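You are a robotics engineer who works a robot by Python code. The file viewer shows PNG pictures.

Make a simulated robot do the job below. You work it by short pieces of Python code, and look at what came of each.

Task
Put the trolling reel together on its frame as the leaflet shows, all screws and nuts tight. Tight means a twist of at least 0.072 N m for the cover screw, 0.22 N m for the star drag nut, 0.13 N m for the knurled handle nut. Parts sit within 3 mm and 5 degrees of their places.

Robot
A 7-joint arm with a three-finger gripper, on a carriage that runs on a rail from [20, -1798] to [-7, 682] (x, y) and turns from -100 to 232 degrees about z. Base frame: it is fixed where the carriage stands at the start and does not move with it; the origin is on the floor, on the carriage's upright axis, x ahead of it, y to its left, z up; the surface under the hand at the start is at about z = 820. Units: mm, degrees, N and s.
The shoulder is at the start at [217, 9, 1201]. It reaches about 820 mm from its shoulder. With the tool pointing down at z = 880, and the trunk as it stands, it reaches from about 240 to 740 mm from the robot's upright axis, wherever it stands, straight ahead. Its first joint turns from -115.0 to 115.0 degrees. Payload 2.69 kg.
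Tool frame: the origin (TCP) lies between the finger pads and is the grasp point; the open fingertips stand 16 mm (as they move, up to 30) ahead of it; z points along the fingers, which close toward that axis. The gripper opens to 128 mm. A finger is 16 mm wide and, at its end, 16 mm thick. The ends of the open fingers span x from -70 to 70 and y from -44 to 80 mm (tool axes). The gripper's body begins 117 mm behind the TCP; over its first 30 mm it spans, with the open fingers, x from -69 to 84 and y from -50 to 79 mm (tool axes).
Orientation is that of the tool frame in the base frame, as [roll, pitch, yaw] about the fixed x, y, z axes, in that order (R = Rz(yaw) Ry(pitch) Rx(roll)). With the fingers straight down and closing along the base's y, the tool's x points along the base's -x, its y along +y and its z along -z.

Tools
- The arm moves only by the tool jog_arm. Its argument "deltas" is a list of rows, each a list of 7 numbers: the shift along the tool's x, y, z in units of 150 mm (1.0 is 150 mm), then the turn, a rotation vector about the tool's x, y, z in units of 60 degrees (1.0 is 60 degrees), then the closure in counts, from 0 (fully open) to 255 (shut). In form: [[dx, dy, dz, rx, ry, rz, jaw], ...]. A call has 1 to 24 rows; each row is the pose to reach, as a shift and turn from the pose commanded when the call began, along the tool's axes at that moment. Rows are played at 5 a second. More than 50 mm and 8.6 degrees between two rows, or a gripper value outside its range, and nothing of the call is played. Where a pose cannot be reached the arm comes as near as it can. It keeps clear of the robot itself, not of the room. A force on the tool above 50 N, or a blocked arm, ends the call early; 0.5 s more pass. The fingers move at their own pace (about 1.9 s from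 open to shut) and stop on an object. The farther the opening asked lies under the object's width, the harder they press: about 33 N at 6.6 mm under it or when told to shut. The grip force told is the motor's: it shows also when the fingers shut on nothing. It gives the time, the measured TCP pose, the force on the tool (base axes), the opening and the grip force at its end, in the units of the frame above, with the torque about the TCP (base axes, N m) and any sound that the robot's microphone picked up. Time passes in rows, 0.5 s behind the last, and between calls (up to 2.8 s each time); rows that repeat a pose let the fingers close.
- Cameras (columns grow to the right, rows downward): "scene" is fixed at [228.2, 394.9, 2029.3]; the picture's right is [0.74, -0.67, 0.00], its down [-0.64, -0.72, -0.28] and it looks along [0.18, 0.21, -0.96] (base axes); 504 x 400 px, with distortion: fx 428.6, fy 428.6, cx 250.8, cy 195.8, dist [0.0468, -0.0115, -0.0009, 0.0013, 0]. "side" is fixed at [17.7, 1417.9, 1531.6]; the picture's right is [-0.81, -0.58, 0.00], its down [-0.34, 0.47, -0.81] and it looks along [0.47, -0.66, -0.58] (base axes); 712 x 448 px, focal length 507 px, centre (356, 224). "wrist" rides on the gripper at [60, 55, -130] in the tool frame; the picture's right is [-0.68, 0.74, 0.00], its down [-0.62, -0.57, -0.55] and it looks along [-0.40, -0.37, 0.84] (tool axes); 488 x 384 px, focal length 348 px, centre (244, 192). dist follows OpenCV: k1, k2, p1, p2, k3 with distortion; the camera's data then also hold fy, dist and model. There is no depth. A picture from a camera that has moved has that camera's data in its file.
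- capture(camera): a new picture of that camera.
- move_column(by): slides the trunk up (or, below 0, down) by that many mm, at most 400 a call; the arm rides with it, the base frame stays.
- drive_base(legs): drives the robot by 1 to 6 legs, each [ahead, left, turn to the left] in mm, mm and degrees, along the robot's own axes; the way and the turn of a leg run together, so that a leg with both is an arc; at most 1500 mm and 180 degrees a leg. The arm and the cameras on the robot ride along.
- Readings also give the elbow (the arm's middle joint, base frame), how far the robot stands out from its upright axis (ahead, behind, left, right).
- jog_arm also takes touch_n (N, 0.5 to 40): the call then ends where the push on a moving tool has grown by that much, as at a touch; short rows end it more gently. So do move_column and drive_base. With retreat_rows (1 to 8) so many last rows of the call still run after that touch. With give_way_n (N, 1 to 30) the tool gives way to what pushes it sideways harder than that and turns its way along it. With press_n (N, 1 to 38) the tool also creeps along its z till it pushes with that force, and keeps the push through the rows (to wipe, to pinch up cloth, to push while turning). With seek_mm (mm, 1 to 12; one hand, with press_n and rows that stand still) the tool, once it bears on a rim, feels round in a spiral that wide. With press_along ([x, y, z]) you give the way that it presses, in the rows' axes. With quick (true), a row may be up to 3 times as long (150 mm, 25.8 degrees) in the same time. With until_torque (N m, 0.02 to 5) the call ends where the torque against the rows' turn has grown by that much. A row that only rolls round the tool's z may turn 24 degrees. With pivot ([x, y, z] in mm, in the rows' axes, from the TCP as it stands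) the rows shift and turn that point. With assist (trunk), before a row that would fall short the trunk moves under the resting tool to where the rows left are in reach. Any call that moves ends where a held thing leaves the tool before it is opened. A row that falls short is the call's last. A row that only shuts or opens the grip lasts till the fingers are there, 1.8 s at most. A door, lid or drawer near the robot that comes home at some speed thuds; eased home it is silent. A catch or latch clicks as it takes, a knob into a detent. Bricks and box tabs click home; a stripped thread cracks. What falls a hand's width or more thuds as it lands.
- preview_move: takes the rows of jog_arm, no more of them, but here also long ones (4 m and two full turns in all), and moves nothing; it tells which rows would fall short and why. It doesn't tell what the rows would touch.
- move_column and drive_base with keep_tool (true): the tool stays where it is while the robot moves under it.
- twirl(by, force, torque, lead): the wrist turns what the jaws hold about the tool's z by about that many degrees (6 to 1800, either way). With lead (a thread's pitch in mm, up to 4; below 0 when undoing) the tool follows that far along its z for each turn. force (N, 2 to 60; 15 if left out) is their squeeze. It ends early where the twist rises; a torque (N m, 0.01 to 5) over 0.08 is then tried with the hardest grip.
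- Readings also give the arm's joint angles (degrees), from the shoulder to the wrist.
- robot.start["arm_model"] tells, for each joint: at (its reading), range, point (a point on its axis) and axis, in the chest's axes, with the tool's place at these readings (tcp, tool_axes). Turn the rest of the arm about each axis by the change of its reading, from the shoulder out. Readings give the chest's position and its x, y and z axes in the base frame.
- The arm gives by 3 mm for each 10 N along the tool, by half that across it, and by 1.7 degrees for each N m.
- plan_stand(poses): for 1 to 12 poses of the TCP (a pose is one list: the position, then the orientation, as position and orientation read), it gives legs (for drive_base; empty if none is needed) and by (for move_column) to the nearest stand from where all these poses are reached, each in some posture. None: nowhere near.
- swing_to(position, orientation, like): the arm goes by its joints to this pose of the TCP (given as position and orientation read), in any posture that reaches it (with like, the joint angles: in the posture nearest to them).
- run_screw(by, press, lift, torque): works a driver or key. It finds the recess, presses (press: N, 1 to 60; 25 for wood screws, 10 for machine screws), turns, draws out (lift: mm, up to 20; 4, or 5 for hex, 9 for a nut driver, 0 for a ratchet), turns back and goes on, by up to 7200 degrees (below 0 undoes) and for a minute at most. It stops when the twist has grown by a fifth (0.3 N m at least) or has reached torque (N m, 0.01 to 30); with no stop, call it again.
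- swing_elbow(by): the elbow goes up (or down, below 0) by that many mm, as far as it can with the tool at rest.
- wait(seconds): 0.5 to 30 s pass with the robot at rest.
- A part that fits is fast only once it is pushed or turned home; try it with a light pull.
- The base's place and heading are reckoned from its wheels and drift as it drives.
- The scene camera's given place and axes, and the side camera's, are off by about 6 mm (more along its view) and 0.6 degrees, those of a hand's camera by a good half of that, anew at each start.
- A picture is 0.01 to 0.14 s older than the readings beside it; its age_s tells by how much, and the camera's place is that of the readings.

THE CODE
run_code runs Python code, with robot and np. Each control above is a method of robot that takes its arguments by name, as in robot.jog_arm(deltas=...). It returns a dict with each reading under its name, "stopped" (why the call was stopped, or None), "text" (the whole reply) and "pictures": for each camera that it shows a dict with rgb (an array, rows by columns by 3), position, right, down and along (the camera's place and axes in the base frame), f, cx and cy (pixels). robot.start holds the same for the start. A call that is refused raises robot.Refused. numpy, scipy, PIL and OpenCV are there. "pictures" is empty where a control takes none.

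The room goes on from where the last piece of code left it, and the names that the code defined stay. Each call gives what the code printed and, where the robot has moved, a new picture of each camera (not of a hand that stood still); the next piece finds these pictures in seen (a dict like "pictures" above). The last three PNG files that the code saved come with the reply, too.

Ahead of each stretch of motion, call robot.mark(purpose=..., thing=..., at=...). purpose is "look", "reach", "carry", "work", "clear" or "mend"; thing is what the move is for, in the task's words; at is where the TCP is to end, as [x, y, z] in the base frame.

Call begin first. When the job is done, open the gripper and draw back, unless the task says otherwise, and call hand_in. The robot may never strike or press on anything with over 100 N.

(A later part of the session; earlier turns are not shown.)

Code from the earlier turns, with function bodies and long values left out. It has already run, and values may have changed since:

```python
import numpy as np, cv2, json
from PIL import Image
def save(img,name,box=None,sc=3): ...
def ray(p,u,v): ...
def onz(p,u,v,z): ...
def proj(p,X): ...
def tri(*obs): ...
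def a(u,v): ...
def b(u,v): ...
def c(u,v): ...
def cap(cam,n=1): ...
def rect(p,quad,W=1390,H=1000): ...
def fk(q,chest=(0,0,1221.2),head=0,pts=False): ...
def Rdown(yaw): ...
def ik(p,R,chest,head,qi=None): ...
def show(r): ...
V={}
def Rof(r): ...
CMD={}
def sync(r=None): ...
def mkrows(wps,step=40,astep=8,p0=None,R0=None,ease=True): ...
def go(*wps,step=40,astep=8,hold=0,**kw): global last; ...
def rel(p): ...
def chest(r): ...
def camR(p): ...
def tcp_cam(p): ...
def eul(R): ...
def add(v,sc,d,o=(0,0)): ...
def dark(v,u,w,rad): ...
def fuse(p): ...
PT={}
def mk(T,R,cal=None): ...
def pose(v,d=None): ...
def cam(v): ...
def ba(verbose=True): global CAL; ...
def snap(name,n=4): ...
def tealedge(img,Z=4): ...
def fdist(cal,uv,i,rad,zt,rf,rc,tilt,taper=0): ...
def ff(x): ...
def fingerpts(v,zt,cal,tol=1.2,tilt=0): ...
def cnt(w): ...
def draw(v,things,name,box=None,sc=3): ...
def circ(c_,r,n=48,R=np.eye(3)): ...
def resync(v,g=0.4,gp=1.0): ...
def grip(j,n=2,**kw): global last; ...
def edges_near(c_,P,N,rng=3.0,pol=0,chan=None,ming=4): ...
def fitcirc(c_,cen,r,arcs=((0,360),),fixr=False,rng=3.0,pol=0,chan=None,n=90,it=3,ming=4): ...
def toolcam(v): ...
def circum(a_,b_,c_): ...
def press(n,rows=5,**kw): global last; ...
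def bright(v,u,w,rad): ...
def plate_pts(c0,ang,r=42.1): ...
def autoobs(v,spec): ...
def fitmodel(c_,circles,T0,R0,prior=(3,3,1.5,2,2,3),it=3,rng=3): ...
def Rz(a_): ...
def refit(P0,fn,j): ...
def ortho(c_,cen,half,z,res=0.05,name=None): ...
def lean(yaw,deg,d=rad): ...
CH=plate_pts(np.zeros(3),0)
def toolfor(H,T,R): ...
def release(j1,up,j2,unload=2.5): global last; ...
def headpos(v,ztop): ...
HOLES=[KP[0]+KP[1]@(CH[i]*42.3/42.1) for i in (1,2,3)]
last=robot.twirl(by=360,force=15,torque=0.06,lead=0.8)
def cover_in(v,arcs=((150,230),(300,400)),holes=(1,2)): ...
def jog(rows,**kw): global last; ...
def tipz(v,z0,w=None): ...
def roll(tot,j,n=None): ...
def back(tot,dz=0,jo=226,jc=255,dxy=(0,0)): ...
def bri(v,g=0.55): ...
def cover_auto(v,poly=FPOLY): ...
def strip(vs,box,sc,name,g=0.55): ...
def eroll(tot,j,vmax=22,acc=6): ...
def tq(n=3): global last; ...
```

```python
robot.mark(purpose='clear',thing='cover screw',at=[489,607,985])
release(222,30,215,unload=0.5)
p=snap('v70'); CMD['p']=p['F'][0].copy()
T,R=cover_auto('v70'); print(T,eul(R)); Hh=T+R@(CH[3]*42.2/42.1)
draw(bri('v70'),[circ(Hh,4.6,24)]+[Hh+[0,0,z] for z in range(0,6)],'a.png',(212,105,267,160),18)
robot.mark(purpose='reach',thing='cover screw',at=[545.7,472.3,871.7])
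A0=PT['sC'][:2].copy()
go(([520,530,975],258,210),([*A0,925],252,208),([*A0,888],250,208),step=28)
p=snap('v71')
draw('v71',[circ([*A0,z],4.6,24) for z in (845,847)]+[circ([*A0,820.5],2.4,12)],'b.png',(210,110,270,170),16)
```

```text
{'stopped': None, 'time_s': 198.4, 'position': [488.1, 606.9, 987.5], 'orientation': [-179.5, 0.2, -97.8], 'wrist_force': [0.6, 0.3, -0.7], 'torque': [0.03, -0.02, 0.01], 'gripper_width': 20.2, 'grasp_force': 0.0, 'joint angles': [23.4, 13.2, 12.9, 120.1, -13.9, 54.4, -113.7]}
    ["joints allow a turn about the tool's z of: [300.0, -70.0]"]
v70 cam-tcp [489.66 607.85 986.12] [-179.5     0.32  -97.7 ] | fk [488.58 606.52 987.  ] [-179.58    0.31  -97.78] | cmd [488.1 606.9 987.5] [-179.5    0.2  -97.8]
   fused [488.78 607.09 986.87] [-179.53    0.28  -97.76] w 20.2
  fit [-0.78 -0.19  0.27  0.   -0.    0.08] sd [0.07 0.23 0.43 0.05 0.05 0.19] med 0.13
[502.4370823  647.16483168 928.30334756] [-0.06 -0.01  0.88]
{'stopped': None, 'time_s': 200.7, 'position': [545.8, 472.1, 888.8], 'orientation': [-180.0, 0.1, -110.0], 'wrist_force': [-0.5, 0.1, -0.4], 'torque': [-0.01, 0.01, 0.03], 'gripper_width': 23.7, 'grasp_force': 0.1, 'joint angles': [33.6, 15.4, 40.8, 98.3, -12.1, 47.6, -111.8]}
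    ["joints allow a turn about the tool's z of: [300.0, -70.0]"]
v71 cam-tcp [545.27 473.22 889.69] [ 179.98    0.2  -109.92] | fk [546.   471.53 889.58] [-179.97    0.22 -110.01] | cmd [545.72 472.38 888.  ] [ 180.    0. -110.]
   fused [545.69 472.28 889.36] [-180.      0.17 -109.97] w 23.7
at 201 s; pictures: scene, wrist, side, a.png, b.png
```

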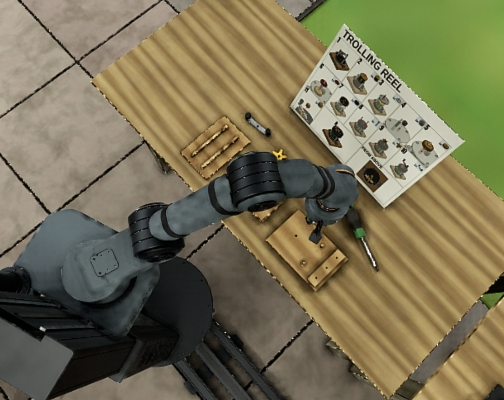

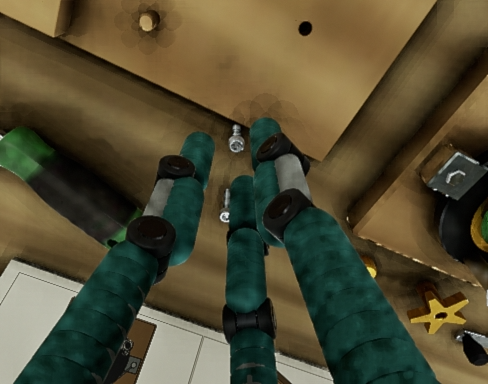

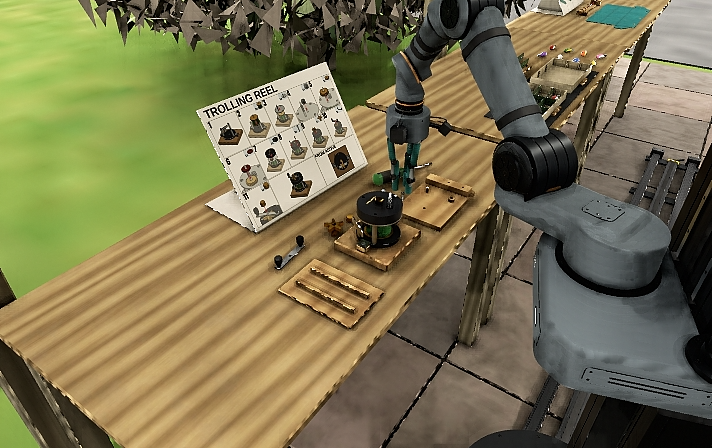

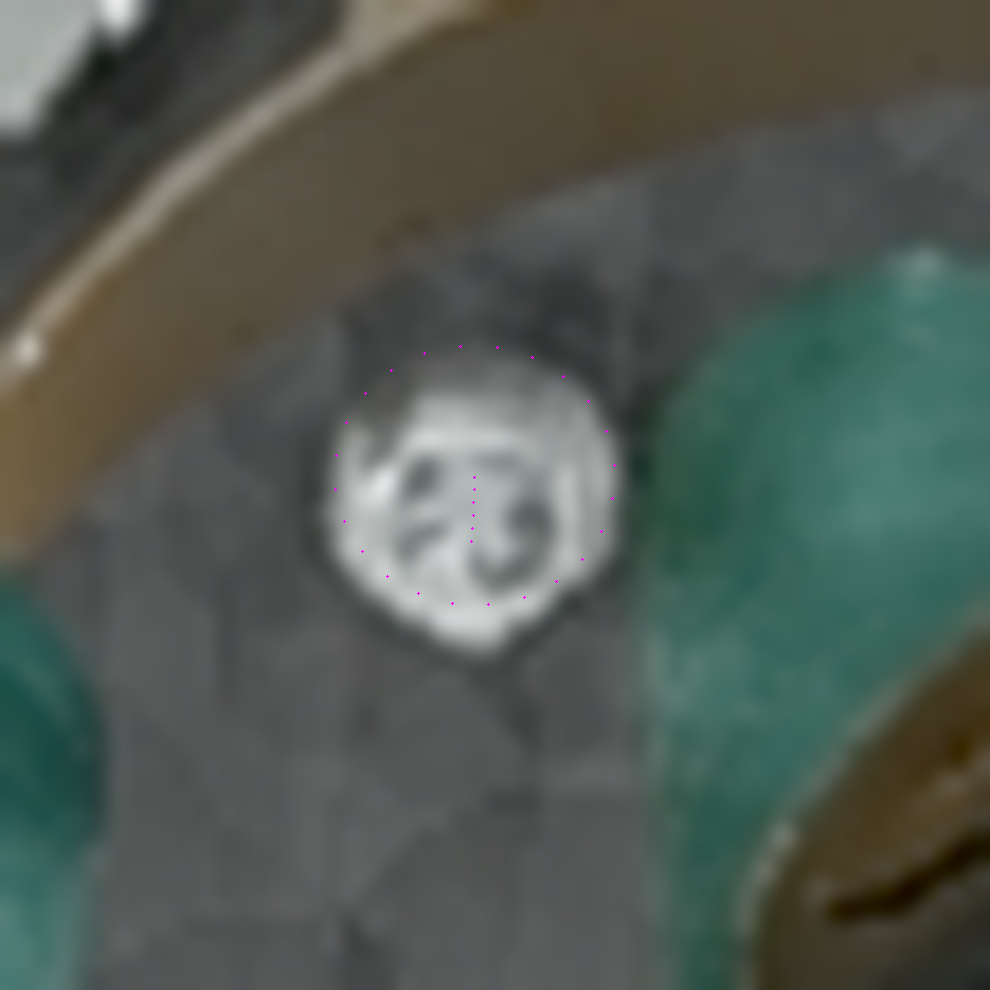

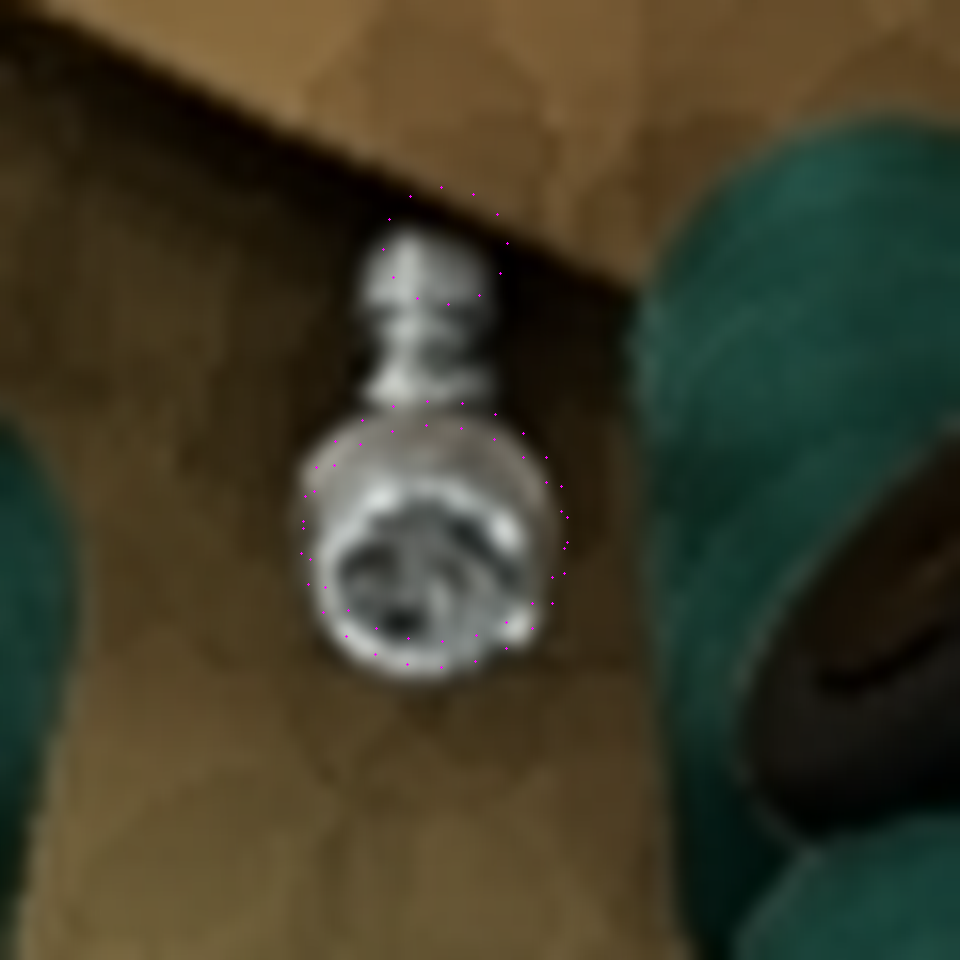

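```python
def screw_overlay(v,name,zu=845):
    zz=pose(v)[0][2]; c_=toolcam(v); c_['rgb']=255*(np.clip(c_['rgb'],0,255)/255)**0.7
    draw(c_,[circ([0,0,zz-z],4.6,24) for z in (zu,zu+2)]+[circ([0,0,zz-zu+24.5],2.4,12)],name,(205,115,270,180),15)
p0=CMD['p'].copy()
go((p0+[0,0,-17.2],250,218),step=5)
p=snap('v72'); screw_overlay('v72','a.png')
```

```text
{'stopped': None, 'time_s': 202.0, 'position': [545.7, 472.9, 870.9], 'orientation': [-180.0, 0.1, -110.0], 'wrist_force': [-0.3, 0.1, 0.1], 'torque': [0.0, 0.04, 0.02], 'gripper_width': 19.5, 'grasp_force': 0.0, 'joint angles': [33.4, 15.7, 43.2, 98.7, -11.2, 44.3, -110.9]}
    ["joints allow a turn about the tool's z of: [300.0, -70.0]"]
v72 cam-tcp [547.49 472.29 872.25] [-179.95    0.19 -109.89] | fk [545.82 471.21 871.77] [-179.98    0.19 -110.06] | cmd [545.72 472.38 870.8 ] [ 180.    0. -110.]
   fused [546.34 472.13 871.64] [-179.98    0.16 -109.98] w 19.5
at 202 s; pictures: scene, wrist, side, a.png
```

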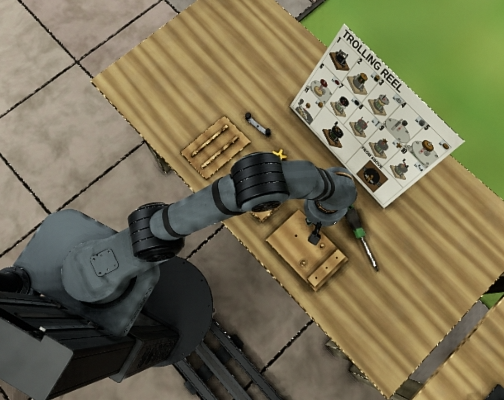

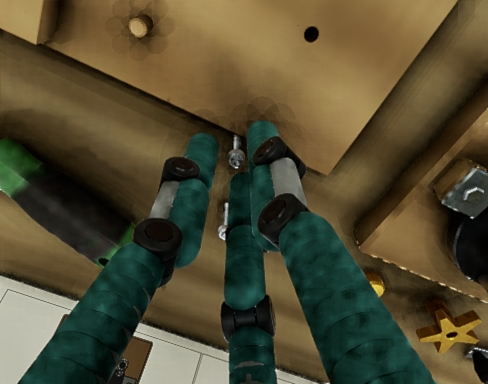

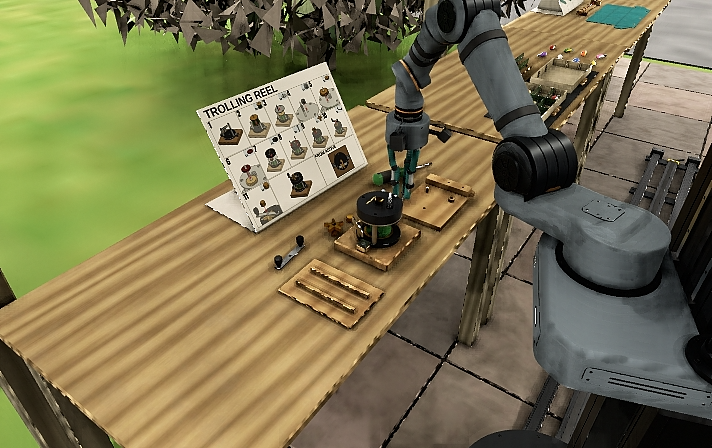

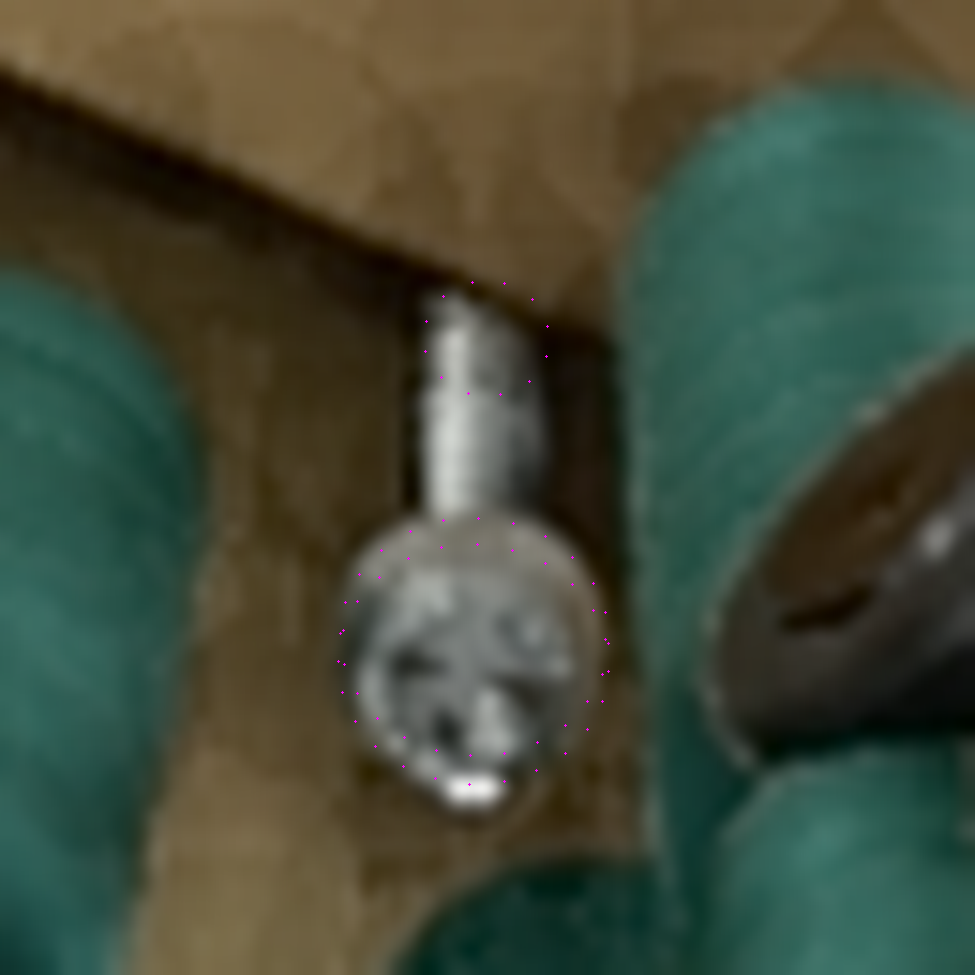

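```python
grip(255,2)
p=snap('v73')
Hc=HOLES[0]
robot.mark(purpose='carry',thing='cover screw',at=[float(Hc[0]),float(Hc[1]),957.5])
CMD['p']=CMD['p']+0.7*(pose('v73')[0]-CMD['p']); p0=CMD['p'].copy()
go((p0+[0,0,30],250),([546,560,985],272),([Hc[0],Hc[1]-8,999],288),([*Hc[:2],997],290),step=30)
go(([*Hc[:2],986],290),step=5)
p=snap('v74'); T,R=cover_auto('v74'); Th,Rh=pose('v74'); Hh=T+R@(CH[1]*42.2/42.1); print(Hh,Th+Rh@[0,0,51])
c_=bri('v74',.7)
draw(c_,[circ(Th+Rh@[0,0,51],2.4,12),circ(Hh,2.75,24)],'a.png',(205,110,270,180),14)
```

```text
{'stopped': None, 'time_s': 203.1, 'position': [546.0, 473.1, 870.8], 'orientation': [-180.0, 0.1, -110.0], 'wrist_force': [0.1, -0.1, -0.1], 'torque': [0.04, 0.0, 0.0], 'gripper_width': 8.9, 'grasp_force': 32.6, 'joint angles': [33.4, 15.7, 43.2, 98.7, -11.2, 44.3, -110.9]}
    ['mean force: [0.15, 0.18, 0.05]', "joints allow a turn about the tool's z of: [300.0, -70.0]"]
v73 cam-tcp [547.7  472.48 872.16] [-179.95    0.2  -109.9 ] | fk [545.92 471.11 871.77] [-179.98    0.19 -110.06] | cmd [545.72 472.38 870.8 ] [ 180.    0. -110.]
   fused [546.54 472.23 871.58] [-179.97    0.16 -109.99] w 8.9
{'stopped': None, 'time_s': 205.6, 'position': [544.3, 648.4, 998.2], 'orientation': [-179.8, 0.4, -69.8], 'wrist_force': [-0.4, -0.4, -0.3], 'torque': [0.0, 0.0, 0.03], 'gripper_width': 8.9, 'grasp_force': 32.8, 'joint angles': [25.0, 1.4, 20.2, 105.4, -16.8, 63.8, -134.5]}
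    ["joints allow a turn about the tool's z of: [330.0, -40.0]"]
{'stopped': None, 'time_s': 206.6, 'position': [545.7, 647.7, 986.2], 'orientation': [-179.8, 0.4, -69.8], 'wrist_force': [0.1, -0.3, 0.9], 'torque': [-0.01, -0.01, 0.03], 'gripper_width': 8.9, 'grasp_force': 32.7, 'joint angles': [24.9, 1.6, 21.3, 106.8, -15.8, 60.8, -133.6]}
    ["joints allow a turn about the tool's z of: [330.0, -40.0]"]
v74 cam-tcp [544.93 648.77 986.46] [-179.9     0.44  -69.7 ] | fk [545.37 648.22 986.82] [-179.87    0.42  -69.71] | cmd [545.52 647.94 986.  ] [180.   0. -70.]
   fused [545.33 648.23 986.49] [-179.86    0.42  -69.73] w 8.9
  fit [-0.22  0.4   0.39  0.01 -0.01  0.14] sd [0.05 0.05 0.13 0.05 0.05 0.16] med 0.12
[545.198145   648.45068567 928.44113239] [545.32388524 648.62822529 935.49448886]
at 207 s; pictures: scene, wrist, side, a.png
```

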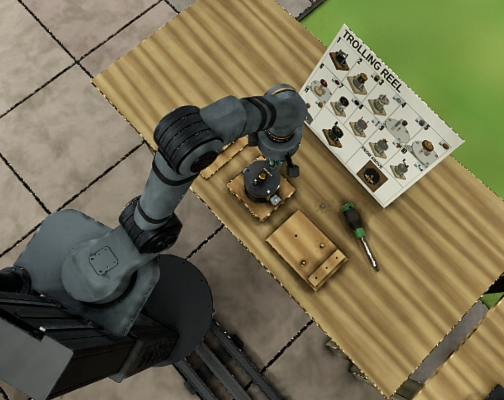

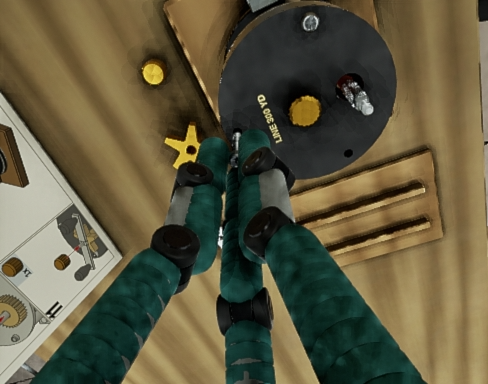

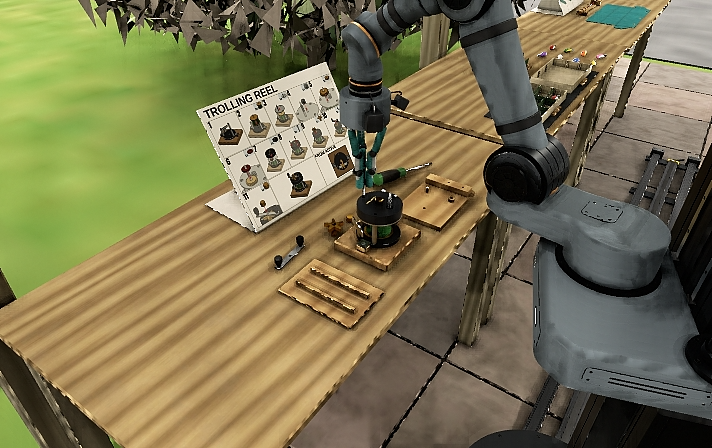

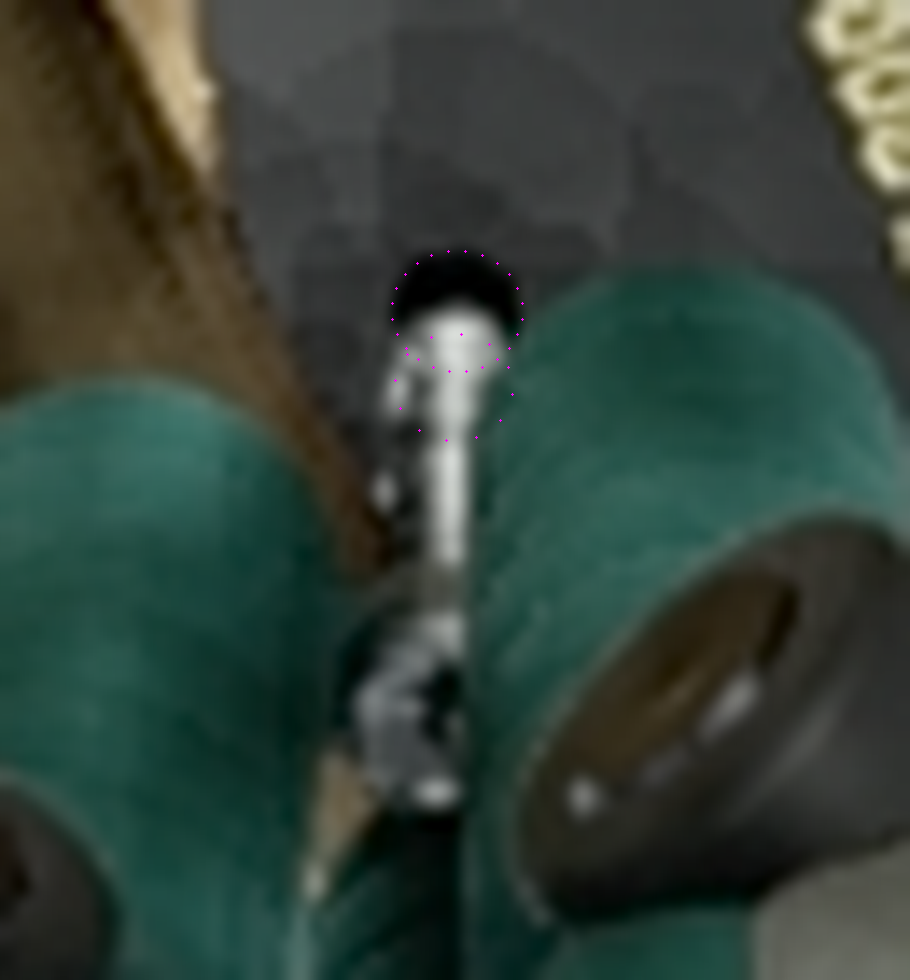

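```python
p0=CMD['p'].copy()
go((p0+[0.15,0.5,-4],290),(p0+[0.15,0.5,-11],290),(p0+[0.1,0.0,-17],290),(p0+[0.1,0.0,-33],290),step=2.2,touch_n=3)
p=snap('v75'); T,R=cover_auto('v75'); Th,Rh=pose('v75'); Hh=T+R@(CH[1]*42.2/42.1); print((Hh-Th).round(2))
draw(bri('v75',.7),[circ(Hh,4.6,24)],'a.png',(205,120,270,185),14)
```

```text
{'stopped': "stopped in row 16: the force on the tool changed by as much as was asked; the commanded pose now lies on the row's line, as far along as the tool got", 'time_s': 210.4, 'position': [545.4, 647.6, 957.8], 'orientation': [-179.8, 0.3, -69.8], 'wrist_force': [1.5, -2.5, 0.0], 'torque': [-0.05, -0.05, 0.01], 'gripper_width': 8.9, 'grasp_force': 33.3, 'joint angles': [24.6, 2.0, 24.3, 109.9, -13.6, 53.3, -131.4]}
    ["joints allow a turn about the tool's z of: [320.0, -50.0]", "stopped in row 16: the force on the tool changed by as much as was asked; the commanded pose now lies on the row's line, as far along as the tool got"]
v75 cam-tcp [545.64 649.07 956.7 ] [-179.84    0.23  -69.71] | fk [545.97 647.69 958.16] [-179.76    0.27  -69.74] | cmd [545.4 647.6 957.8] [-179.8    0.3  -69.8]
   fused [545.67 648.12 957.55] [-179.8     0.27  -69.75] w 8.9
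  fit [-0.18  0.36  0.48  0.02 -0.03  0.09] sd [0.05 0.04 0.14 0.06 0.08 0.14] med 0.13
[ -0.44   0.25 -29.01]
at 210 s; pictures: scene, wrist, side, a.png
```

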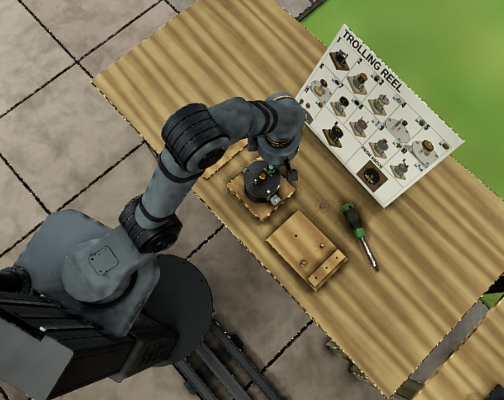

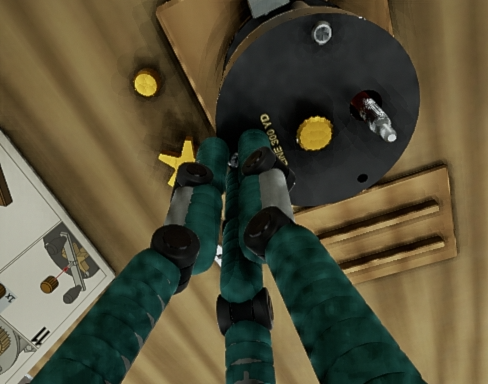

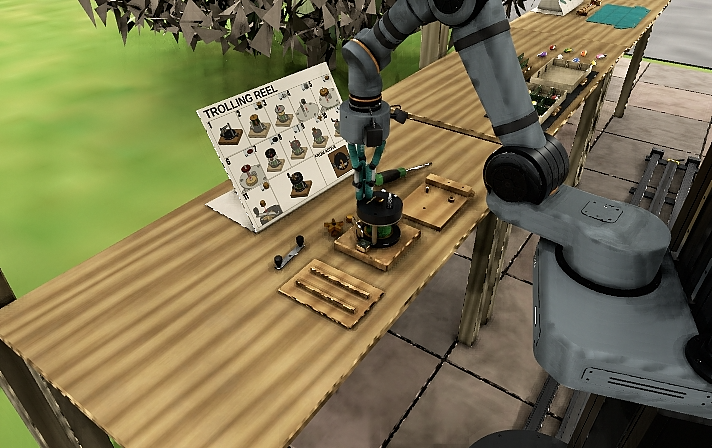

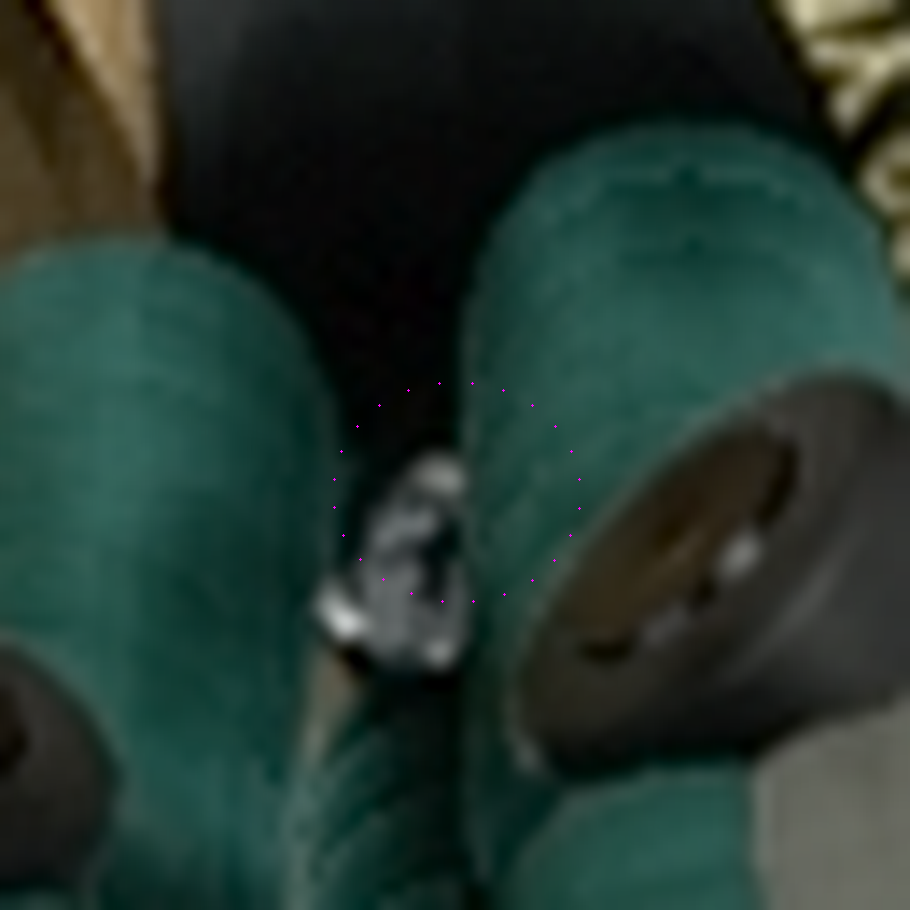

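```python
robot.mark(purpose='work',thing='cover screw',at=[float(Hc[0]),float(Hc[1]),957.3])
def relh(v,i):
    T,R=cover_auto(v); Th,Rh=pose(v); d=T+R@(CH[i]*42.2/42.1)-Th; print('   rel',d.round(2)); return d
jog([[0,0,0,0,0,0,255]]*2+[[0,0,0,0,0,a_/60,255] for a_ in np.arange(20,161,20)],press_n=4)
p=snap('v76'); relh('v76',1)
jog([[0,0,-1.5/150,0,0,0,255],[0,0,-3/150,0,0,0,255],[0,0,-3/150,0,0,0,255],[0,0,-3/150,0,0,0,255]])
p=snap('v77'); relh('v77',1)
```

```text
{'stopped': None, 'time_s': 212.8, 'position': [545.4, 647.7, 957.3], 'orientation': [-180.0, -0.2, 130.1], 'wrist_force': [1.1, -0.2, 4.7], 'torque': [-0.06, -0.03, 0.04], 'gripper_width': 8.9, 'grasp_force': 33.0, 'joint angles': [3.5, 31.9, 27.3, 104.8, -14.8, 56.0, 19.3]}
    ["joints allow a turn about the tool's z of: [160.0, -210.0]"]
v76 cam-tcp [546.06 647.59 956.78] [-179.95   -0.16  130.17] | fk [545.72 647.49 957.17] [179.98  -0.1  130.23] | cmd [545.4 647.7 957.3] [180.   -0.2 130.1]
   fused [545.73 647.59 957.08] [-179.99   -0.15  130.17] w 8.9
  fit [-0.42  0.86  0.11 -0.01 -0.   -0.78] sd [0.09 0.05 0.17 0.05 0.05 0.14] med 0.13
   rel [ -0.73   0.63 -28.93]
{'stopped': None, 'time_s': 213.7, 'position': [545.4, 647.8, 957.3], 'orientation': [-180.0, -0.1, 130.1], 'wrist_force': [2.2, -1.9, -2.2], 'torque': [-0.05, -0.06, 0.03], 'gripper_width': 8.9, 'grasp_force': 32.9, 'joint angles': [3.4, 32.1, 27.1, 105.1, -14.8, 55.8, 19.4]}
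    ['mean force: [2.24, -2.11, -1.89]', "joints allow a turn about the tool's z of: [160.0, -210.0]"]
v77 cam-tcp [546.05 647.61 956.78] [-179.96   -0.06  130.19] | fk [546.41 646.04 956.6 ] [179.98  -0.01 130.13] | cmd [545.4 647.8 957.3] [180.   -0.1 130.1]
   fused [545.95 647.15 956.89] [-179.99   -0.06  130.14] w 8.9
  fit [-0.17 -0.32 -0.09 -0.   -0.    0.09] sd [0.08 0.05 0.17 0.05 0.05 0.12] med 0.13
   rel [ -0.71   0.53 -28.94]
at 214 s; pictures: scene, wrist, side
```

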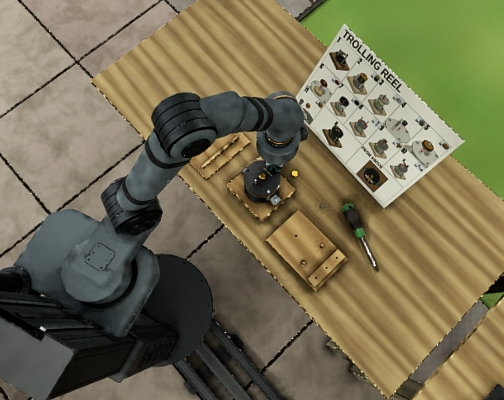

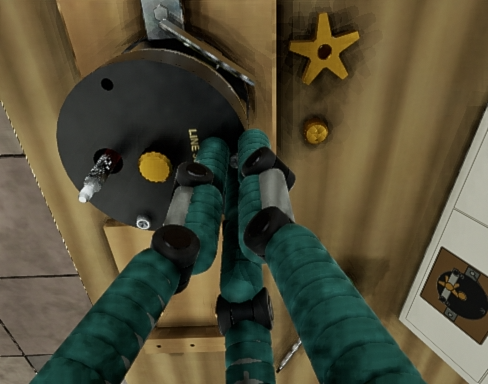

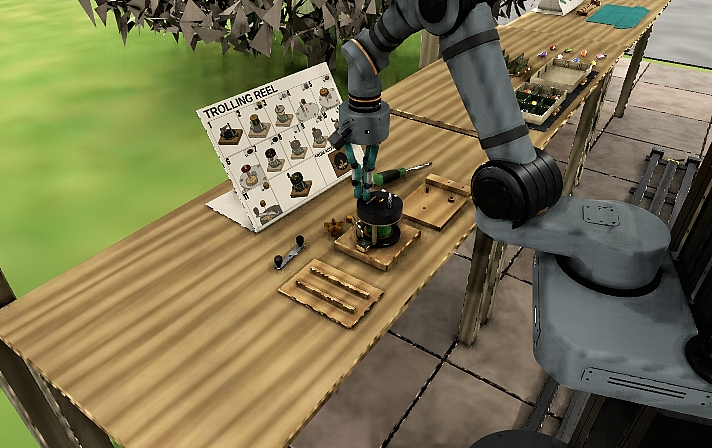

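```python
back(165,dz=-0.4,jo=226)
p=snap('v78'); d=relh('v78',1)
r=jog(eroll(320,255,22,6),until_torque=0.06)
p=snap('v79'); d=relh('v79',1)
```

```text
{'stopped': None, 'time_s': 217.6, 'position': [544.5, 648.3, 959.2], 'orientation': [180.0, 0.0, -65.0], 'wrist_force': [2.4, -2.2, -0.2], 'torque': [-0.05, -0.02, -0.04], 'gripper_width': 8.9, 'grasp_force': 32.1, 'joint angles': [27.0, -1.8, 24.2, 109.8, -14.2, 53.6, -134.6]}
    ['mean force: [0.72, -1.11, -0.09]', "joints allow a turn about the tool's z of: [330.0, -40.0]"]
v78 cam-tcp [546.05 648.73 957.5 ] [-179.95    0.05  -64.86] | fk [546.75 646.5  958.39] [-179.97   -0.04  -64.88] | cmd [544.5 648.3 959.2] [180.   0. -65.]
   fused [545.77 647.84 958.36] [-179.98    0.    -64.91] w 8.9
  fit [-0.09 -0.3   0.72  0.02 -0.85  0.21] sd [0.05 0.05 0.2  0.06 0.26 0.16] med 0.13
   rel [ -0.44  -0.05 -28.98]
{'stopped': None, 'time_s': 221.6, 'position': [545.9, 647.5, 958.5], 'orientation': [179.9, 0.1, -25.1], 'wrist_force': [0.5, -4.5, -0.3], 'torque': [-0.1, 0.0, -0.02], 'gripper_width': 8.9, 'grasp_force': 32.6, 'joint angles': [-13.4, 53.8, 32.4, 95.0, -16.6, 61.6, 167.9]}
    ["joints allow a turn about the tool's z of: [10.0, -360.0]"]
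v79 cam-tcp [544.92 648.75 957.46] [180.     0.06 -24.98] | fk [546.9  646.99 957.59] [180.     0.04 -25.02] | cmd [545.9 647.5 958.5] [179.9   0.1 -25.1]
   fused [545.91 647.75 957.85] [179.96   0.07 -25.03] w 8.9
  fit [-0.02 -0.14 -0.16  0.01 -0.    0.  ] sd [0.12 0.05 0.2  0.05 0.05 0.2 ] med 0.12
   rel [ -0.51   0.05 -29.97]
at 222 s; pictures: scene, wrist, side
```

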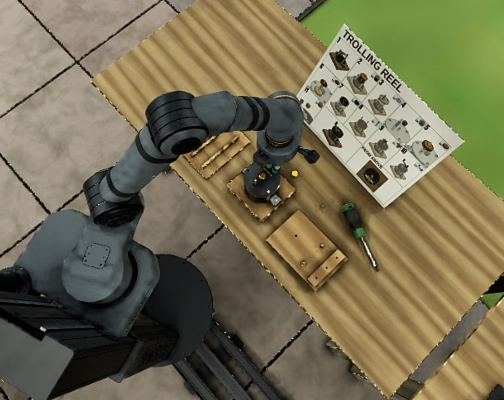

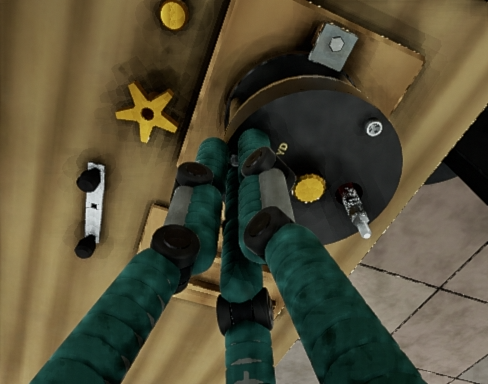

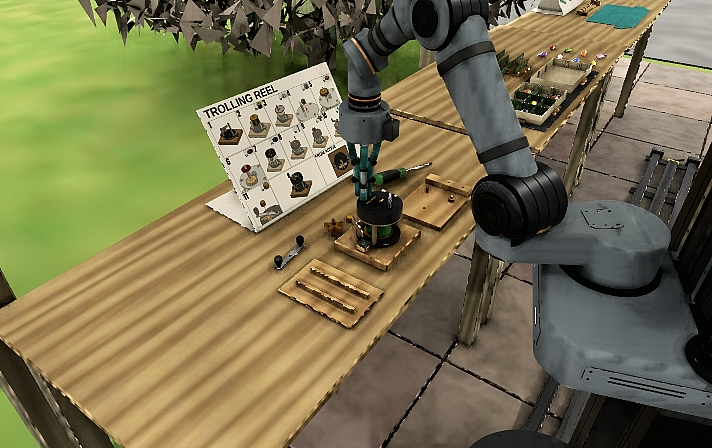

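```python
def txy(d): return tuple((CMD['R'].T@np.array([*d,0]))[:2])
for k in range(3):
    back(320,dz=0.5 if k==0 else 0,dxy=txy((0.1,-0.6)) if k==0 else (0,0))
    r=jog(eroll(320,255,22,6),until_torque=0.06)
    p=snap('v80_%d'%k); d=relh('v80_%d'%k,1)
    if r['stopped'] or r['gripper_width']<6.5: break
```

```text
{'stopped': None, 'time_s': 226.5, 'position': [545.9, 647.5, 958.4], 'orientation': [-180.0, 0.0, -64.8], 'wrist_force': [0.0, -0.4, -0.4], 'torque': [-0.01, 0.02, -0.01], 'gripper_width': 8.9, 'grasp_force': 32.7, 'joint angles': [28.4, -3.8, 24.4, 109.8, -14.2, 53.4, -133.9]}
    ['mean force: [0.02, -0.51, -0.04]', "joints allow a turn about the tool's z of: [330.0, -40.0]"]
{'stopped': None, 'time_s': 230.4, 'position': [545.5, 647.2, 957.8], 'orientation': [-180.0, 0.2, -25.2], 'wrist_force': [2.4, -2.3, 0.1], 'torque': [-0.02, -0.11, 0.0], 'gripper_width': 8.9, 'grasp_force': 32.7, 'joint angles': [-13.8, 54.4, 32.6, 94.7, -16.7, 61.9, 167.7]}
    ["joints allow a turn about the tool's z of: [10.0, -360.0]"]
v80_0 cam-tcp [545.93 648.52 957.76] [-179.89    0.23  -25.1 ] | fk [546.64 646.72 957.11] [179.98   0.18 -25.11] | cmd [545.5 647.2 957.8] [180.    0.2 -25.2]
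   fused [546.02 647.48 957.55] [-179.97    0.21  -25.14] w 8.9
  fit [ 0.17  0.16  0.79  0.01 -0.    0.  ] sd [0.12 0.05 0.2  0.05 0.05 0.2 ] med 0.12
   rel [ -0.44   0.63 -28.72]
{'stopped': None, 'time_s': 235.0, 'position': [544.9, 648.7, 957.3], 'orientation': [-179.9, -0.1, -64.5], 'wrist_force': [1.0, -0.1, 0.4], 'torque': [0.03, -0.04, -0.01], 'gripper_width': 8.9, 'grasp_force': 33.3, 'joint angles': [28.0, -3.2, 24.2, 110.1, -14.1, 53.1, -134.3]}
    ['mean force: [0.59, 0.16, -0.21]', "joints allow a turn about the tool's z of: [330.0, -40.0]"]
{'stopped': None, 'time_s': 238.9, 'position': [545.7, 647.4, 956.4], 'orientation': [180.0, 0.2, -24.7], 'wrist_force': [-1.7, -0.8, -3.7], 'torque': [0.01, -0.03, 0.05], 'gripper_width': 8.9, 'grasp_force': 33.1, 'joint angles': [-14.1, 54.8, 32.9, 94.3, -16.8, 62.1, 167.3]}
    ["joints allow a turn about the tool's z of: [10.0, -360.0]"]
v80_1 cam-tcp [545.07 648.6  957.07] [179.9    0.26 -24.57] | fk [546.27 646.76 956.5 ] [179.95   0.25 -24.84] | cmd [545.7 647.4 956.4] [180.    0.2 -24.7]
   fused [545.68 647.59 956.66] [179.95   0.24 -24.7 ] w 8.9
  fit [-0.12  0.09  0.1   0.03 -0.    0.  ] sd [0.14 0.05 0.22 0.09 0.05 0.2 ] med 0.13
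   rel [ -0.38   0.44 -28.52]
{'stopped': None, 'time_s': 243.5, 'position': [544.7, 647.8, 957.8], 'orientation': [-179.9, -0.2, -64.7], 'wrist_force': [0.4, 0.9, -0.8], 'torque': [-0.05, -0.1, 0.01], 'gripper_width': 7.8, 'grasp_force': 33.4, 'joint angles': [27.5, -2.5, 24.1, 110.1, -14.2, 53.1, -134.4]}
    ['mean force: [0.51, 0.2, -0.08]', "joints allow a turn about the tool's z of: [330.0, -40.0]"]
{'stopped': None, 'time_s': 247.8, 'position': [544.9, 647.1, 956.7], 'orientation': [-179.9, -0.1, -24.7], 'wrist_force': [1.3, -2.1, 0.4], 'torque': [-0.03, -0.06, 0.05], 'gripper_width': 7.8, 'grasp_force': 33.2, 'joint angles': [-13.1, 53.7, 32.1, 95.6, -16.3, 60.9, 167.5]}
    ["joints allow a turn about the tool's z of: [10.0, -360.0]"]
v80_2 cam-tcp [546.56 648.02 956.91] [-179.82   -0.16  -24.63] | fk [546.71 645.87 957.27] [-179.92   -0.24  -24.65] | cmd [544.9 647.1 956.7] [-179.9   -0.1  -24.7]
   fused [546.06 647.   956.96] [-179.88   -0.16  -24.66] w 7.8
  fit [ 0.33 -0.56 -0.33  0.01 -0.    0.  ] sd [0.12 0.05 0.2  0.05 0.05 0.2 ] med 0.12
   rel [ -0.31   0.38 -29.25]
at 248 s; pictures: scene, wrist, side
```

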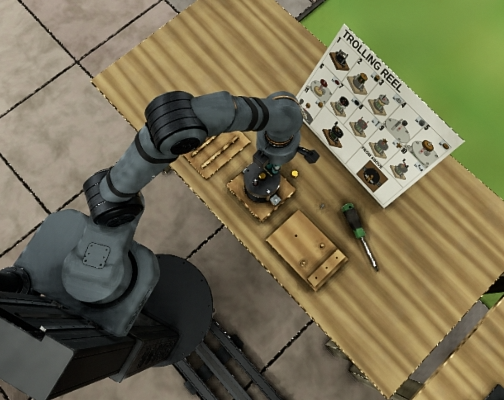

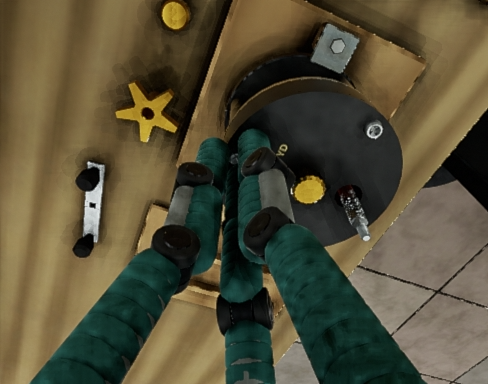

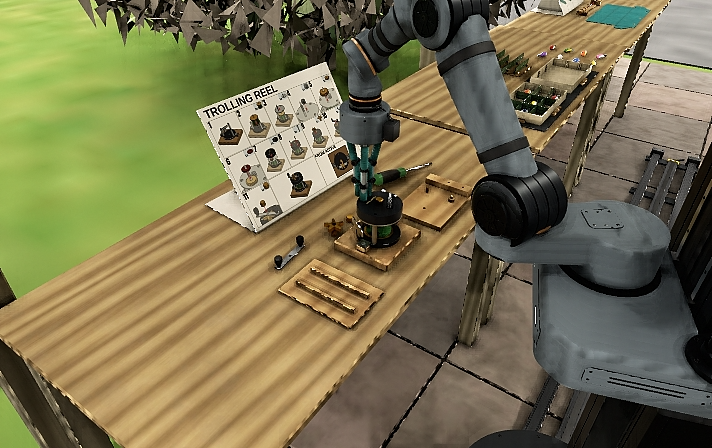

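```python
import inspect
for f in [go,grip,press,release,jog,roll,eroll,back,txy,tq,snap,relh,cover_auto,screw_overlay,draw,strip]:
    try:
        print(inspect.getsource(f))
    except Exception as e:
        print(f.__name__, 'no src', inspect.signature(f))
v=snap('s2chk0')
save(bri(v,1.0),'a.png') if False else None
print(pose(v))
```

```text
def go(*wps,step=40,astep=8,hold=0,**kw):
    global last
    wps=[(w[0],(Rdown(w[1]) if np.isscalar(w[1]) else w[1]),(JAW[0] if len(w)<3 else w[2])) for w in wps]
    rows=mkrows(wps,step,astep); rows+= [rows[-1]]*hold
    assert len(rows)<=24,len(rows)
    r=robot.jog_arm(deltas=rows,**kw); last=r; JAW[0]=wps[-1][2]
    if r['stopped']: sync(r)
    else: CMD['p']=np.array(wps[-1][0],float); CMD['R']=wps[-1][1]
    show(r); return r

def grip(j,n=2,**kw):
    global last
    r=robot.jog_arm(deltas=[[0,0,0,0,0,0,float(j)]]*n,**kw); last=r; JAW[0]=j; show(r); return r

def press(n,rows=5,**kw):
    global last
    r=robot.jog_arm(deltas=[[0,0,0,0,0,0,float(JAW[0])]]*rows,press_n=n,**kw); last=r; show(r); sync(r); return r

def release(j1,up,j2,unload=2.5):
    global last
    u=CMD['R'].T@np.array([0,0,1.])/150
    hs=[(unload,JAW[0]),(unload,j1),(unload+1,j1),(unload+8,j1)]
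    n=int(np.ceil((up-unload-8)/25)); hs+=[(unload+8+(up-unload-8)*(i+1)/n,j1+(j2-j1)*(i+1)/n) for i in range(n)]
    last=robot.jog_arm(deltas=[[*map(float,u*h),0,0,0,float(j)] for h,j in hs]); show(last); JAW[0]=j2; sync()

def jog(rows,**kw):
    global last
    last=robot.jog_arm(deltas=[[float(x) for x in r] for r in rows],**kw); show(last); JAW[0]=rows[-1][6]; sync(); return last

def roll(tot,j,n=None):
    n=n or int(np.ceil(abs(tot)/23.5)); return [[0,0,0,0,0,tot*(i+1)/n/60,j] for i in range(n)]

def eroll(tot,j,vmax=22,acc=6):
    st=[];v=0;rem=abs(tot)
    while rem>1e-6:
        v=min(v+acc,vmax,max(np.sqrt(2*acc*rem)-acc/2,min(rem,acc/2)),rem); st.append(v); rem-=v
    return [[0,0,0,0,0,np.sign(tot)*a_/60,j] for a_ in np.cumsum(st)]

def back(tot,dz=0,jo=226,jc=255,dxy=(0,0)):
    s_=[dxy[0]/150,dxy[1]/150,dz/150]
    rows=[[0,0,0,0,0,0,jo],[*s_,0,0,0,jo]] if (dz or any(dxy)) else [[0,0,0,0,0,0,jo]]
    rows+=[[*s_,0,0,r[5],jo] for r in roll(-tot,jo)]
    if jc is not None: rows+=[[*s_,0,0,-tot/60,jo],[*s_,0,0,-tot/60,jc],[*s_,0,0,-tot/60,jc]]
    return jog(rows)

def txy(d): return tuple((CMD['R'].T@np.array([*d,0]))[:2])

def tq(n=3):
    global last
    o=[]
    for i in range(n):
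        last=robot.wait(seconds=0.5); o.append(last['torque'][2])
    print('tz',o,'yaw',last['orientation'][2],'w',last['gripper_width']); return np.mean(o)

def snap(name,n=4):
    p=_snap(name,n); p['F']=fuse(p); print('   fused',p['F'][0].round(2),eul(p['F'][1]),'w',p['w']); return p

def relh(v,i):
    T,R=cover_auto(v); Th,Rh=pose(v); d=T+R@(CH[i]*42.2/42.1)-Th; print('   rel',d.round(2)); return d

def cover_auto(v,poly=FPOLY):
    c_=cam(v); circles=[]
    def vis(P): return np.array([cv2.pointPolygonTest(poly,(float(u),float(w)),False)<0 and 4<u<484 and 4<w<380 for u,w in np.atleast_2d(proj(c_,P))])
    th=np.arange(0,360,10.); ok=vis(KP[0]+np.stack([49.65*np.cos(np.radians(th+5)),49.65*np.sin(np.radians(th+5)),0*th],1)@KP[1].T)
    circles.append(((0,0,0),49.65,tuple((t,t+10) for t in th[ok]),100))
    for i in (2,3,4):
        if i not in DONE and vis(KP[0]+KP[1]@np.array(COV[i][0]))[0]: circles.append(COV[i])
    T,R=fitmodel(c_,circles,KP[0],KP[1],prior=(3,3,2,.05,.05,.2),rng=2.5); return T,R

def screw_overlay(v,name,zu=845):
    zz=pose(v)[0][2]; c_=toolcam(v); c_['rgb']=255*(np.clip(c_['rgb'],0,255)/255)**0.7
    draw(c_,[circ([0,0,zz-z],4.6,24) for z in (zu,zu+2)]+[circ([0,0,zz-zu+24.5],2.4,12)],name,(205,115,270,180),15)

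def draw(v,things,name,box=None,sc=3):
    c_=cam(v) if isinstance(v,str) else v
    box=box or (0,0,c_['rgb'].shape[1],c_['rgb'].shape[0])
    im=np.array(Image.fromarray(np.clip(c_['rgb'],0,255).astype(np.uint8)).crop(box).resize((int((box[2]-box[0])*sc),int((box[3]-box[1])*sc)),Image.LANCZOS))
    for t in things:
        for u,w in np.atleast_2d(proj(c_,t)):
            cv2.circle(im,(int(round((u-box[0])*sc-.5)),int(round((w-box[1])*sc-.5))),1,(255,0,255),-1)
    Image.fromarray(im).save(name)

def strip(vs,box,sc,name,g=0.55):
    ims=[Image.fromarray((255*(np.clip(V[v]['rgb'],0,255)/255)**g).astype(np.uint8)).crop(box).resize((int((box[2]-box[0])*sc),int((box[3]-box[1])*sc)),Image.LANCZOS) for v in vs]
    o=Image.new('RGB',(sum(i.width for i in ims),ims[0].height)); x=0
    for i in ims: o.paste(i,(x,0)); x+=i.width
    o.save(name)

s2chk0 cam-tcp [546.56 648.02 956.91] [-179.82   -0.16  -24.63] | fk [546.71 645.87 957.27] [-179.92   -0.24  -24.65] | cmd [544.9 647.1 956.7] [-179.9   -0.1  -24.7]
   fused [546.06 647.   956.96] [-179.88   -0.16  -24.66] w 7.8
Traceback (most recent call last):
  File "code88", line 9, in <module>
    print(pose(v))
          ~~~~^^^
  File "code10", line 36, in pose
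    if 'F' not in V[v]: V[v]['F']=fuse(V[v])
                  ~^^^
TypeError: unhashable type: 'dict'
at 248 s; pictures: none, as the robot has not moved
```

```python
print(list(V.keys()))
for k in list(V.keys())[-25:]:
    print(k, V[k].get('w'), pose(k)[0].round(1), eul(pose(k)[1]))
strip(['s2chk0'],(150,60,350,260),4,'a.png')
Image.fromarray(np.clip(V['s2chk0']['rgb'],0,255).astype(np.uint8)).resize((976,768),Image.LANCZOS).save('b.png')
```

```text
['v0', 'v1', 'v2', 'v3', 'v4', 'v5', 'v6', 'v7', 'v8', 'v9', 'v10', 'v11', 'v12', 'v13', 'v14', 'v15', 'v16', 'v17', 'v18', 'v19', 'v20', 'v21', 'v22', 'v23', 'v24', 'v25', 'v26', 'v27', 'v28', 'v29', 'v30', 'v31', 'v32', 'v33', 'v34', 'v35', 'v36', 'v37', 'v38', 'v39', 'v40', 'v41', 'v42', 'v43', 'v44', 'v45', 'v46', 'v47', 'v48', 'v49', 'v50', 'v51', 'v52', 'v53', 'v54', 'v55', 'v56', 'v57', 'v58', 'v59', 'v60', 'v61_0', 'v62', 'v63', 'v64', 'v65', 'v66', 'v67', 'v68', 'v69', 'v70', 'v71', 'v72', 'v73', 'v74', 'v75', 'v76', 'v77', 'v78', 'v79', 'v80_0', 'v80_1', 'v80_2', 's2chk0']
v59 8.3 [489.1 608.  958.3] [-179.92   -0.24  -64.8 ]
v60 8.3 [489.3 607.1 957.7] [179.95  -0.27 -29.7 ]
v61_0 8.8 [488.7 607.6 956.4] [-179.69   -0.05   -8.15]
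v62 16.9 [488.8 607.8 957.7] [-179.96    0.09  150.06]
v63 8.5 [488.8 608.  957.2] [-179.95    0.03  -62.94]
v64 8.5 [489.4 608.  957.1] [-179.68    0.12   -0.88]
v65 8.5 [489.  607.8 957.2] [-179.57    0.15  -60.69]
v66 8.5 [488.9 607.2 958. ] [-179.48    0.27  -69.79]
v67 8.5 [488.9 607.6 957.7] [-179.52    0.18  -73.46]
v68 8.5 [488.4 607.7 957.1] [-179.56    0.33  -94.81]
v69 7.6 [488.7 607.4 957.7] [-179.59    0.28  -97.01]
v70 20.2 [488.8 607.1 986.9] [-179.53    0.28  -97.76]
v71 23.7 [545.7 472.3 889.4] [-180.      0.17 -109.97]
v72 19.5 [546.3 472.1 871.6] [-179.98    0.16 -109.98]
v73 8.9 [546.5 472.2 871.6] [-179.97    0.16 -109.99]
v74 8.9 [545.3 648.2 986.5] [-179.86    0.42  -69.73]
v75 8.9 [545.7 648.1 957.6] [-179.8     0.27  -69.75]
v76 8.9 [545.7 647.6 957.1] [-179.99   -0.15  130.17]
v77 8.9 [546.  647.2 956.9] [-179.99   -0.06  130.14]
v78 8.9 [545.8 647.8 958.4] [-179.98    0.    -64.91]
v79 8.9 [545.9 647.7 957.8] [179.96   0.07 -25.03]
v80_0 8.9 [546.  647.5 957.6] [-179.97    0.21  -25.14]
v80_1 8.9 [545.7 647.6 956.7] [179.95   0.24 -24.7 ]
v80_2 7.8 [546.1 647.  957. ] [-179.88   -0.16  -24.66]
s2chk0 7.8 [546.1 647.  957. ] [-179.88   -0.16  -24.66]
at 248 s; pictures: a.png, b.png
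```

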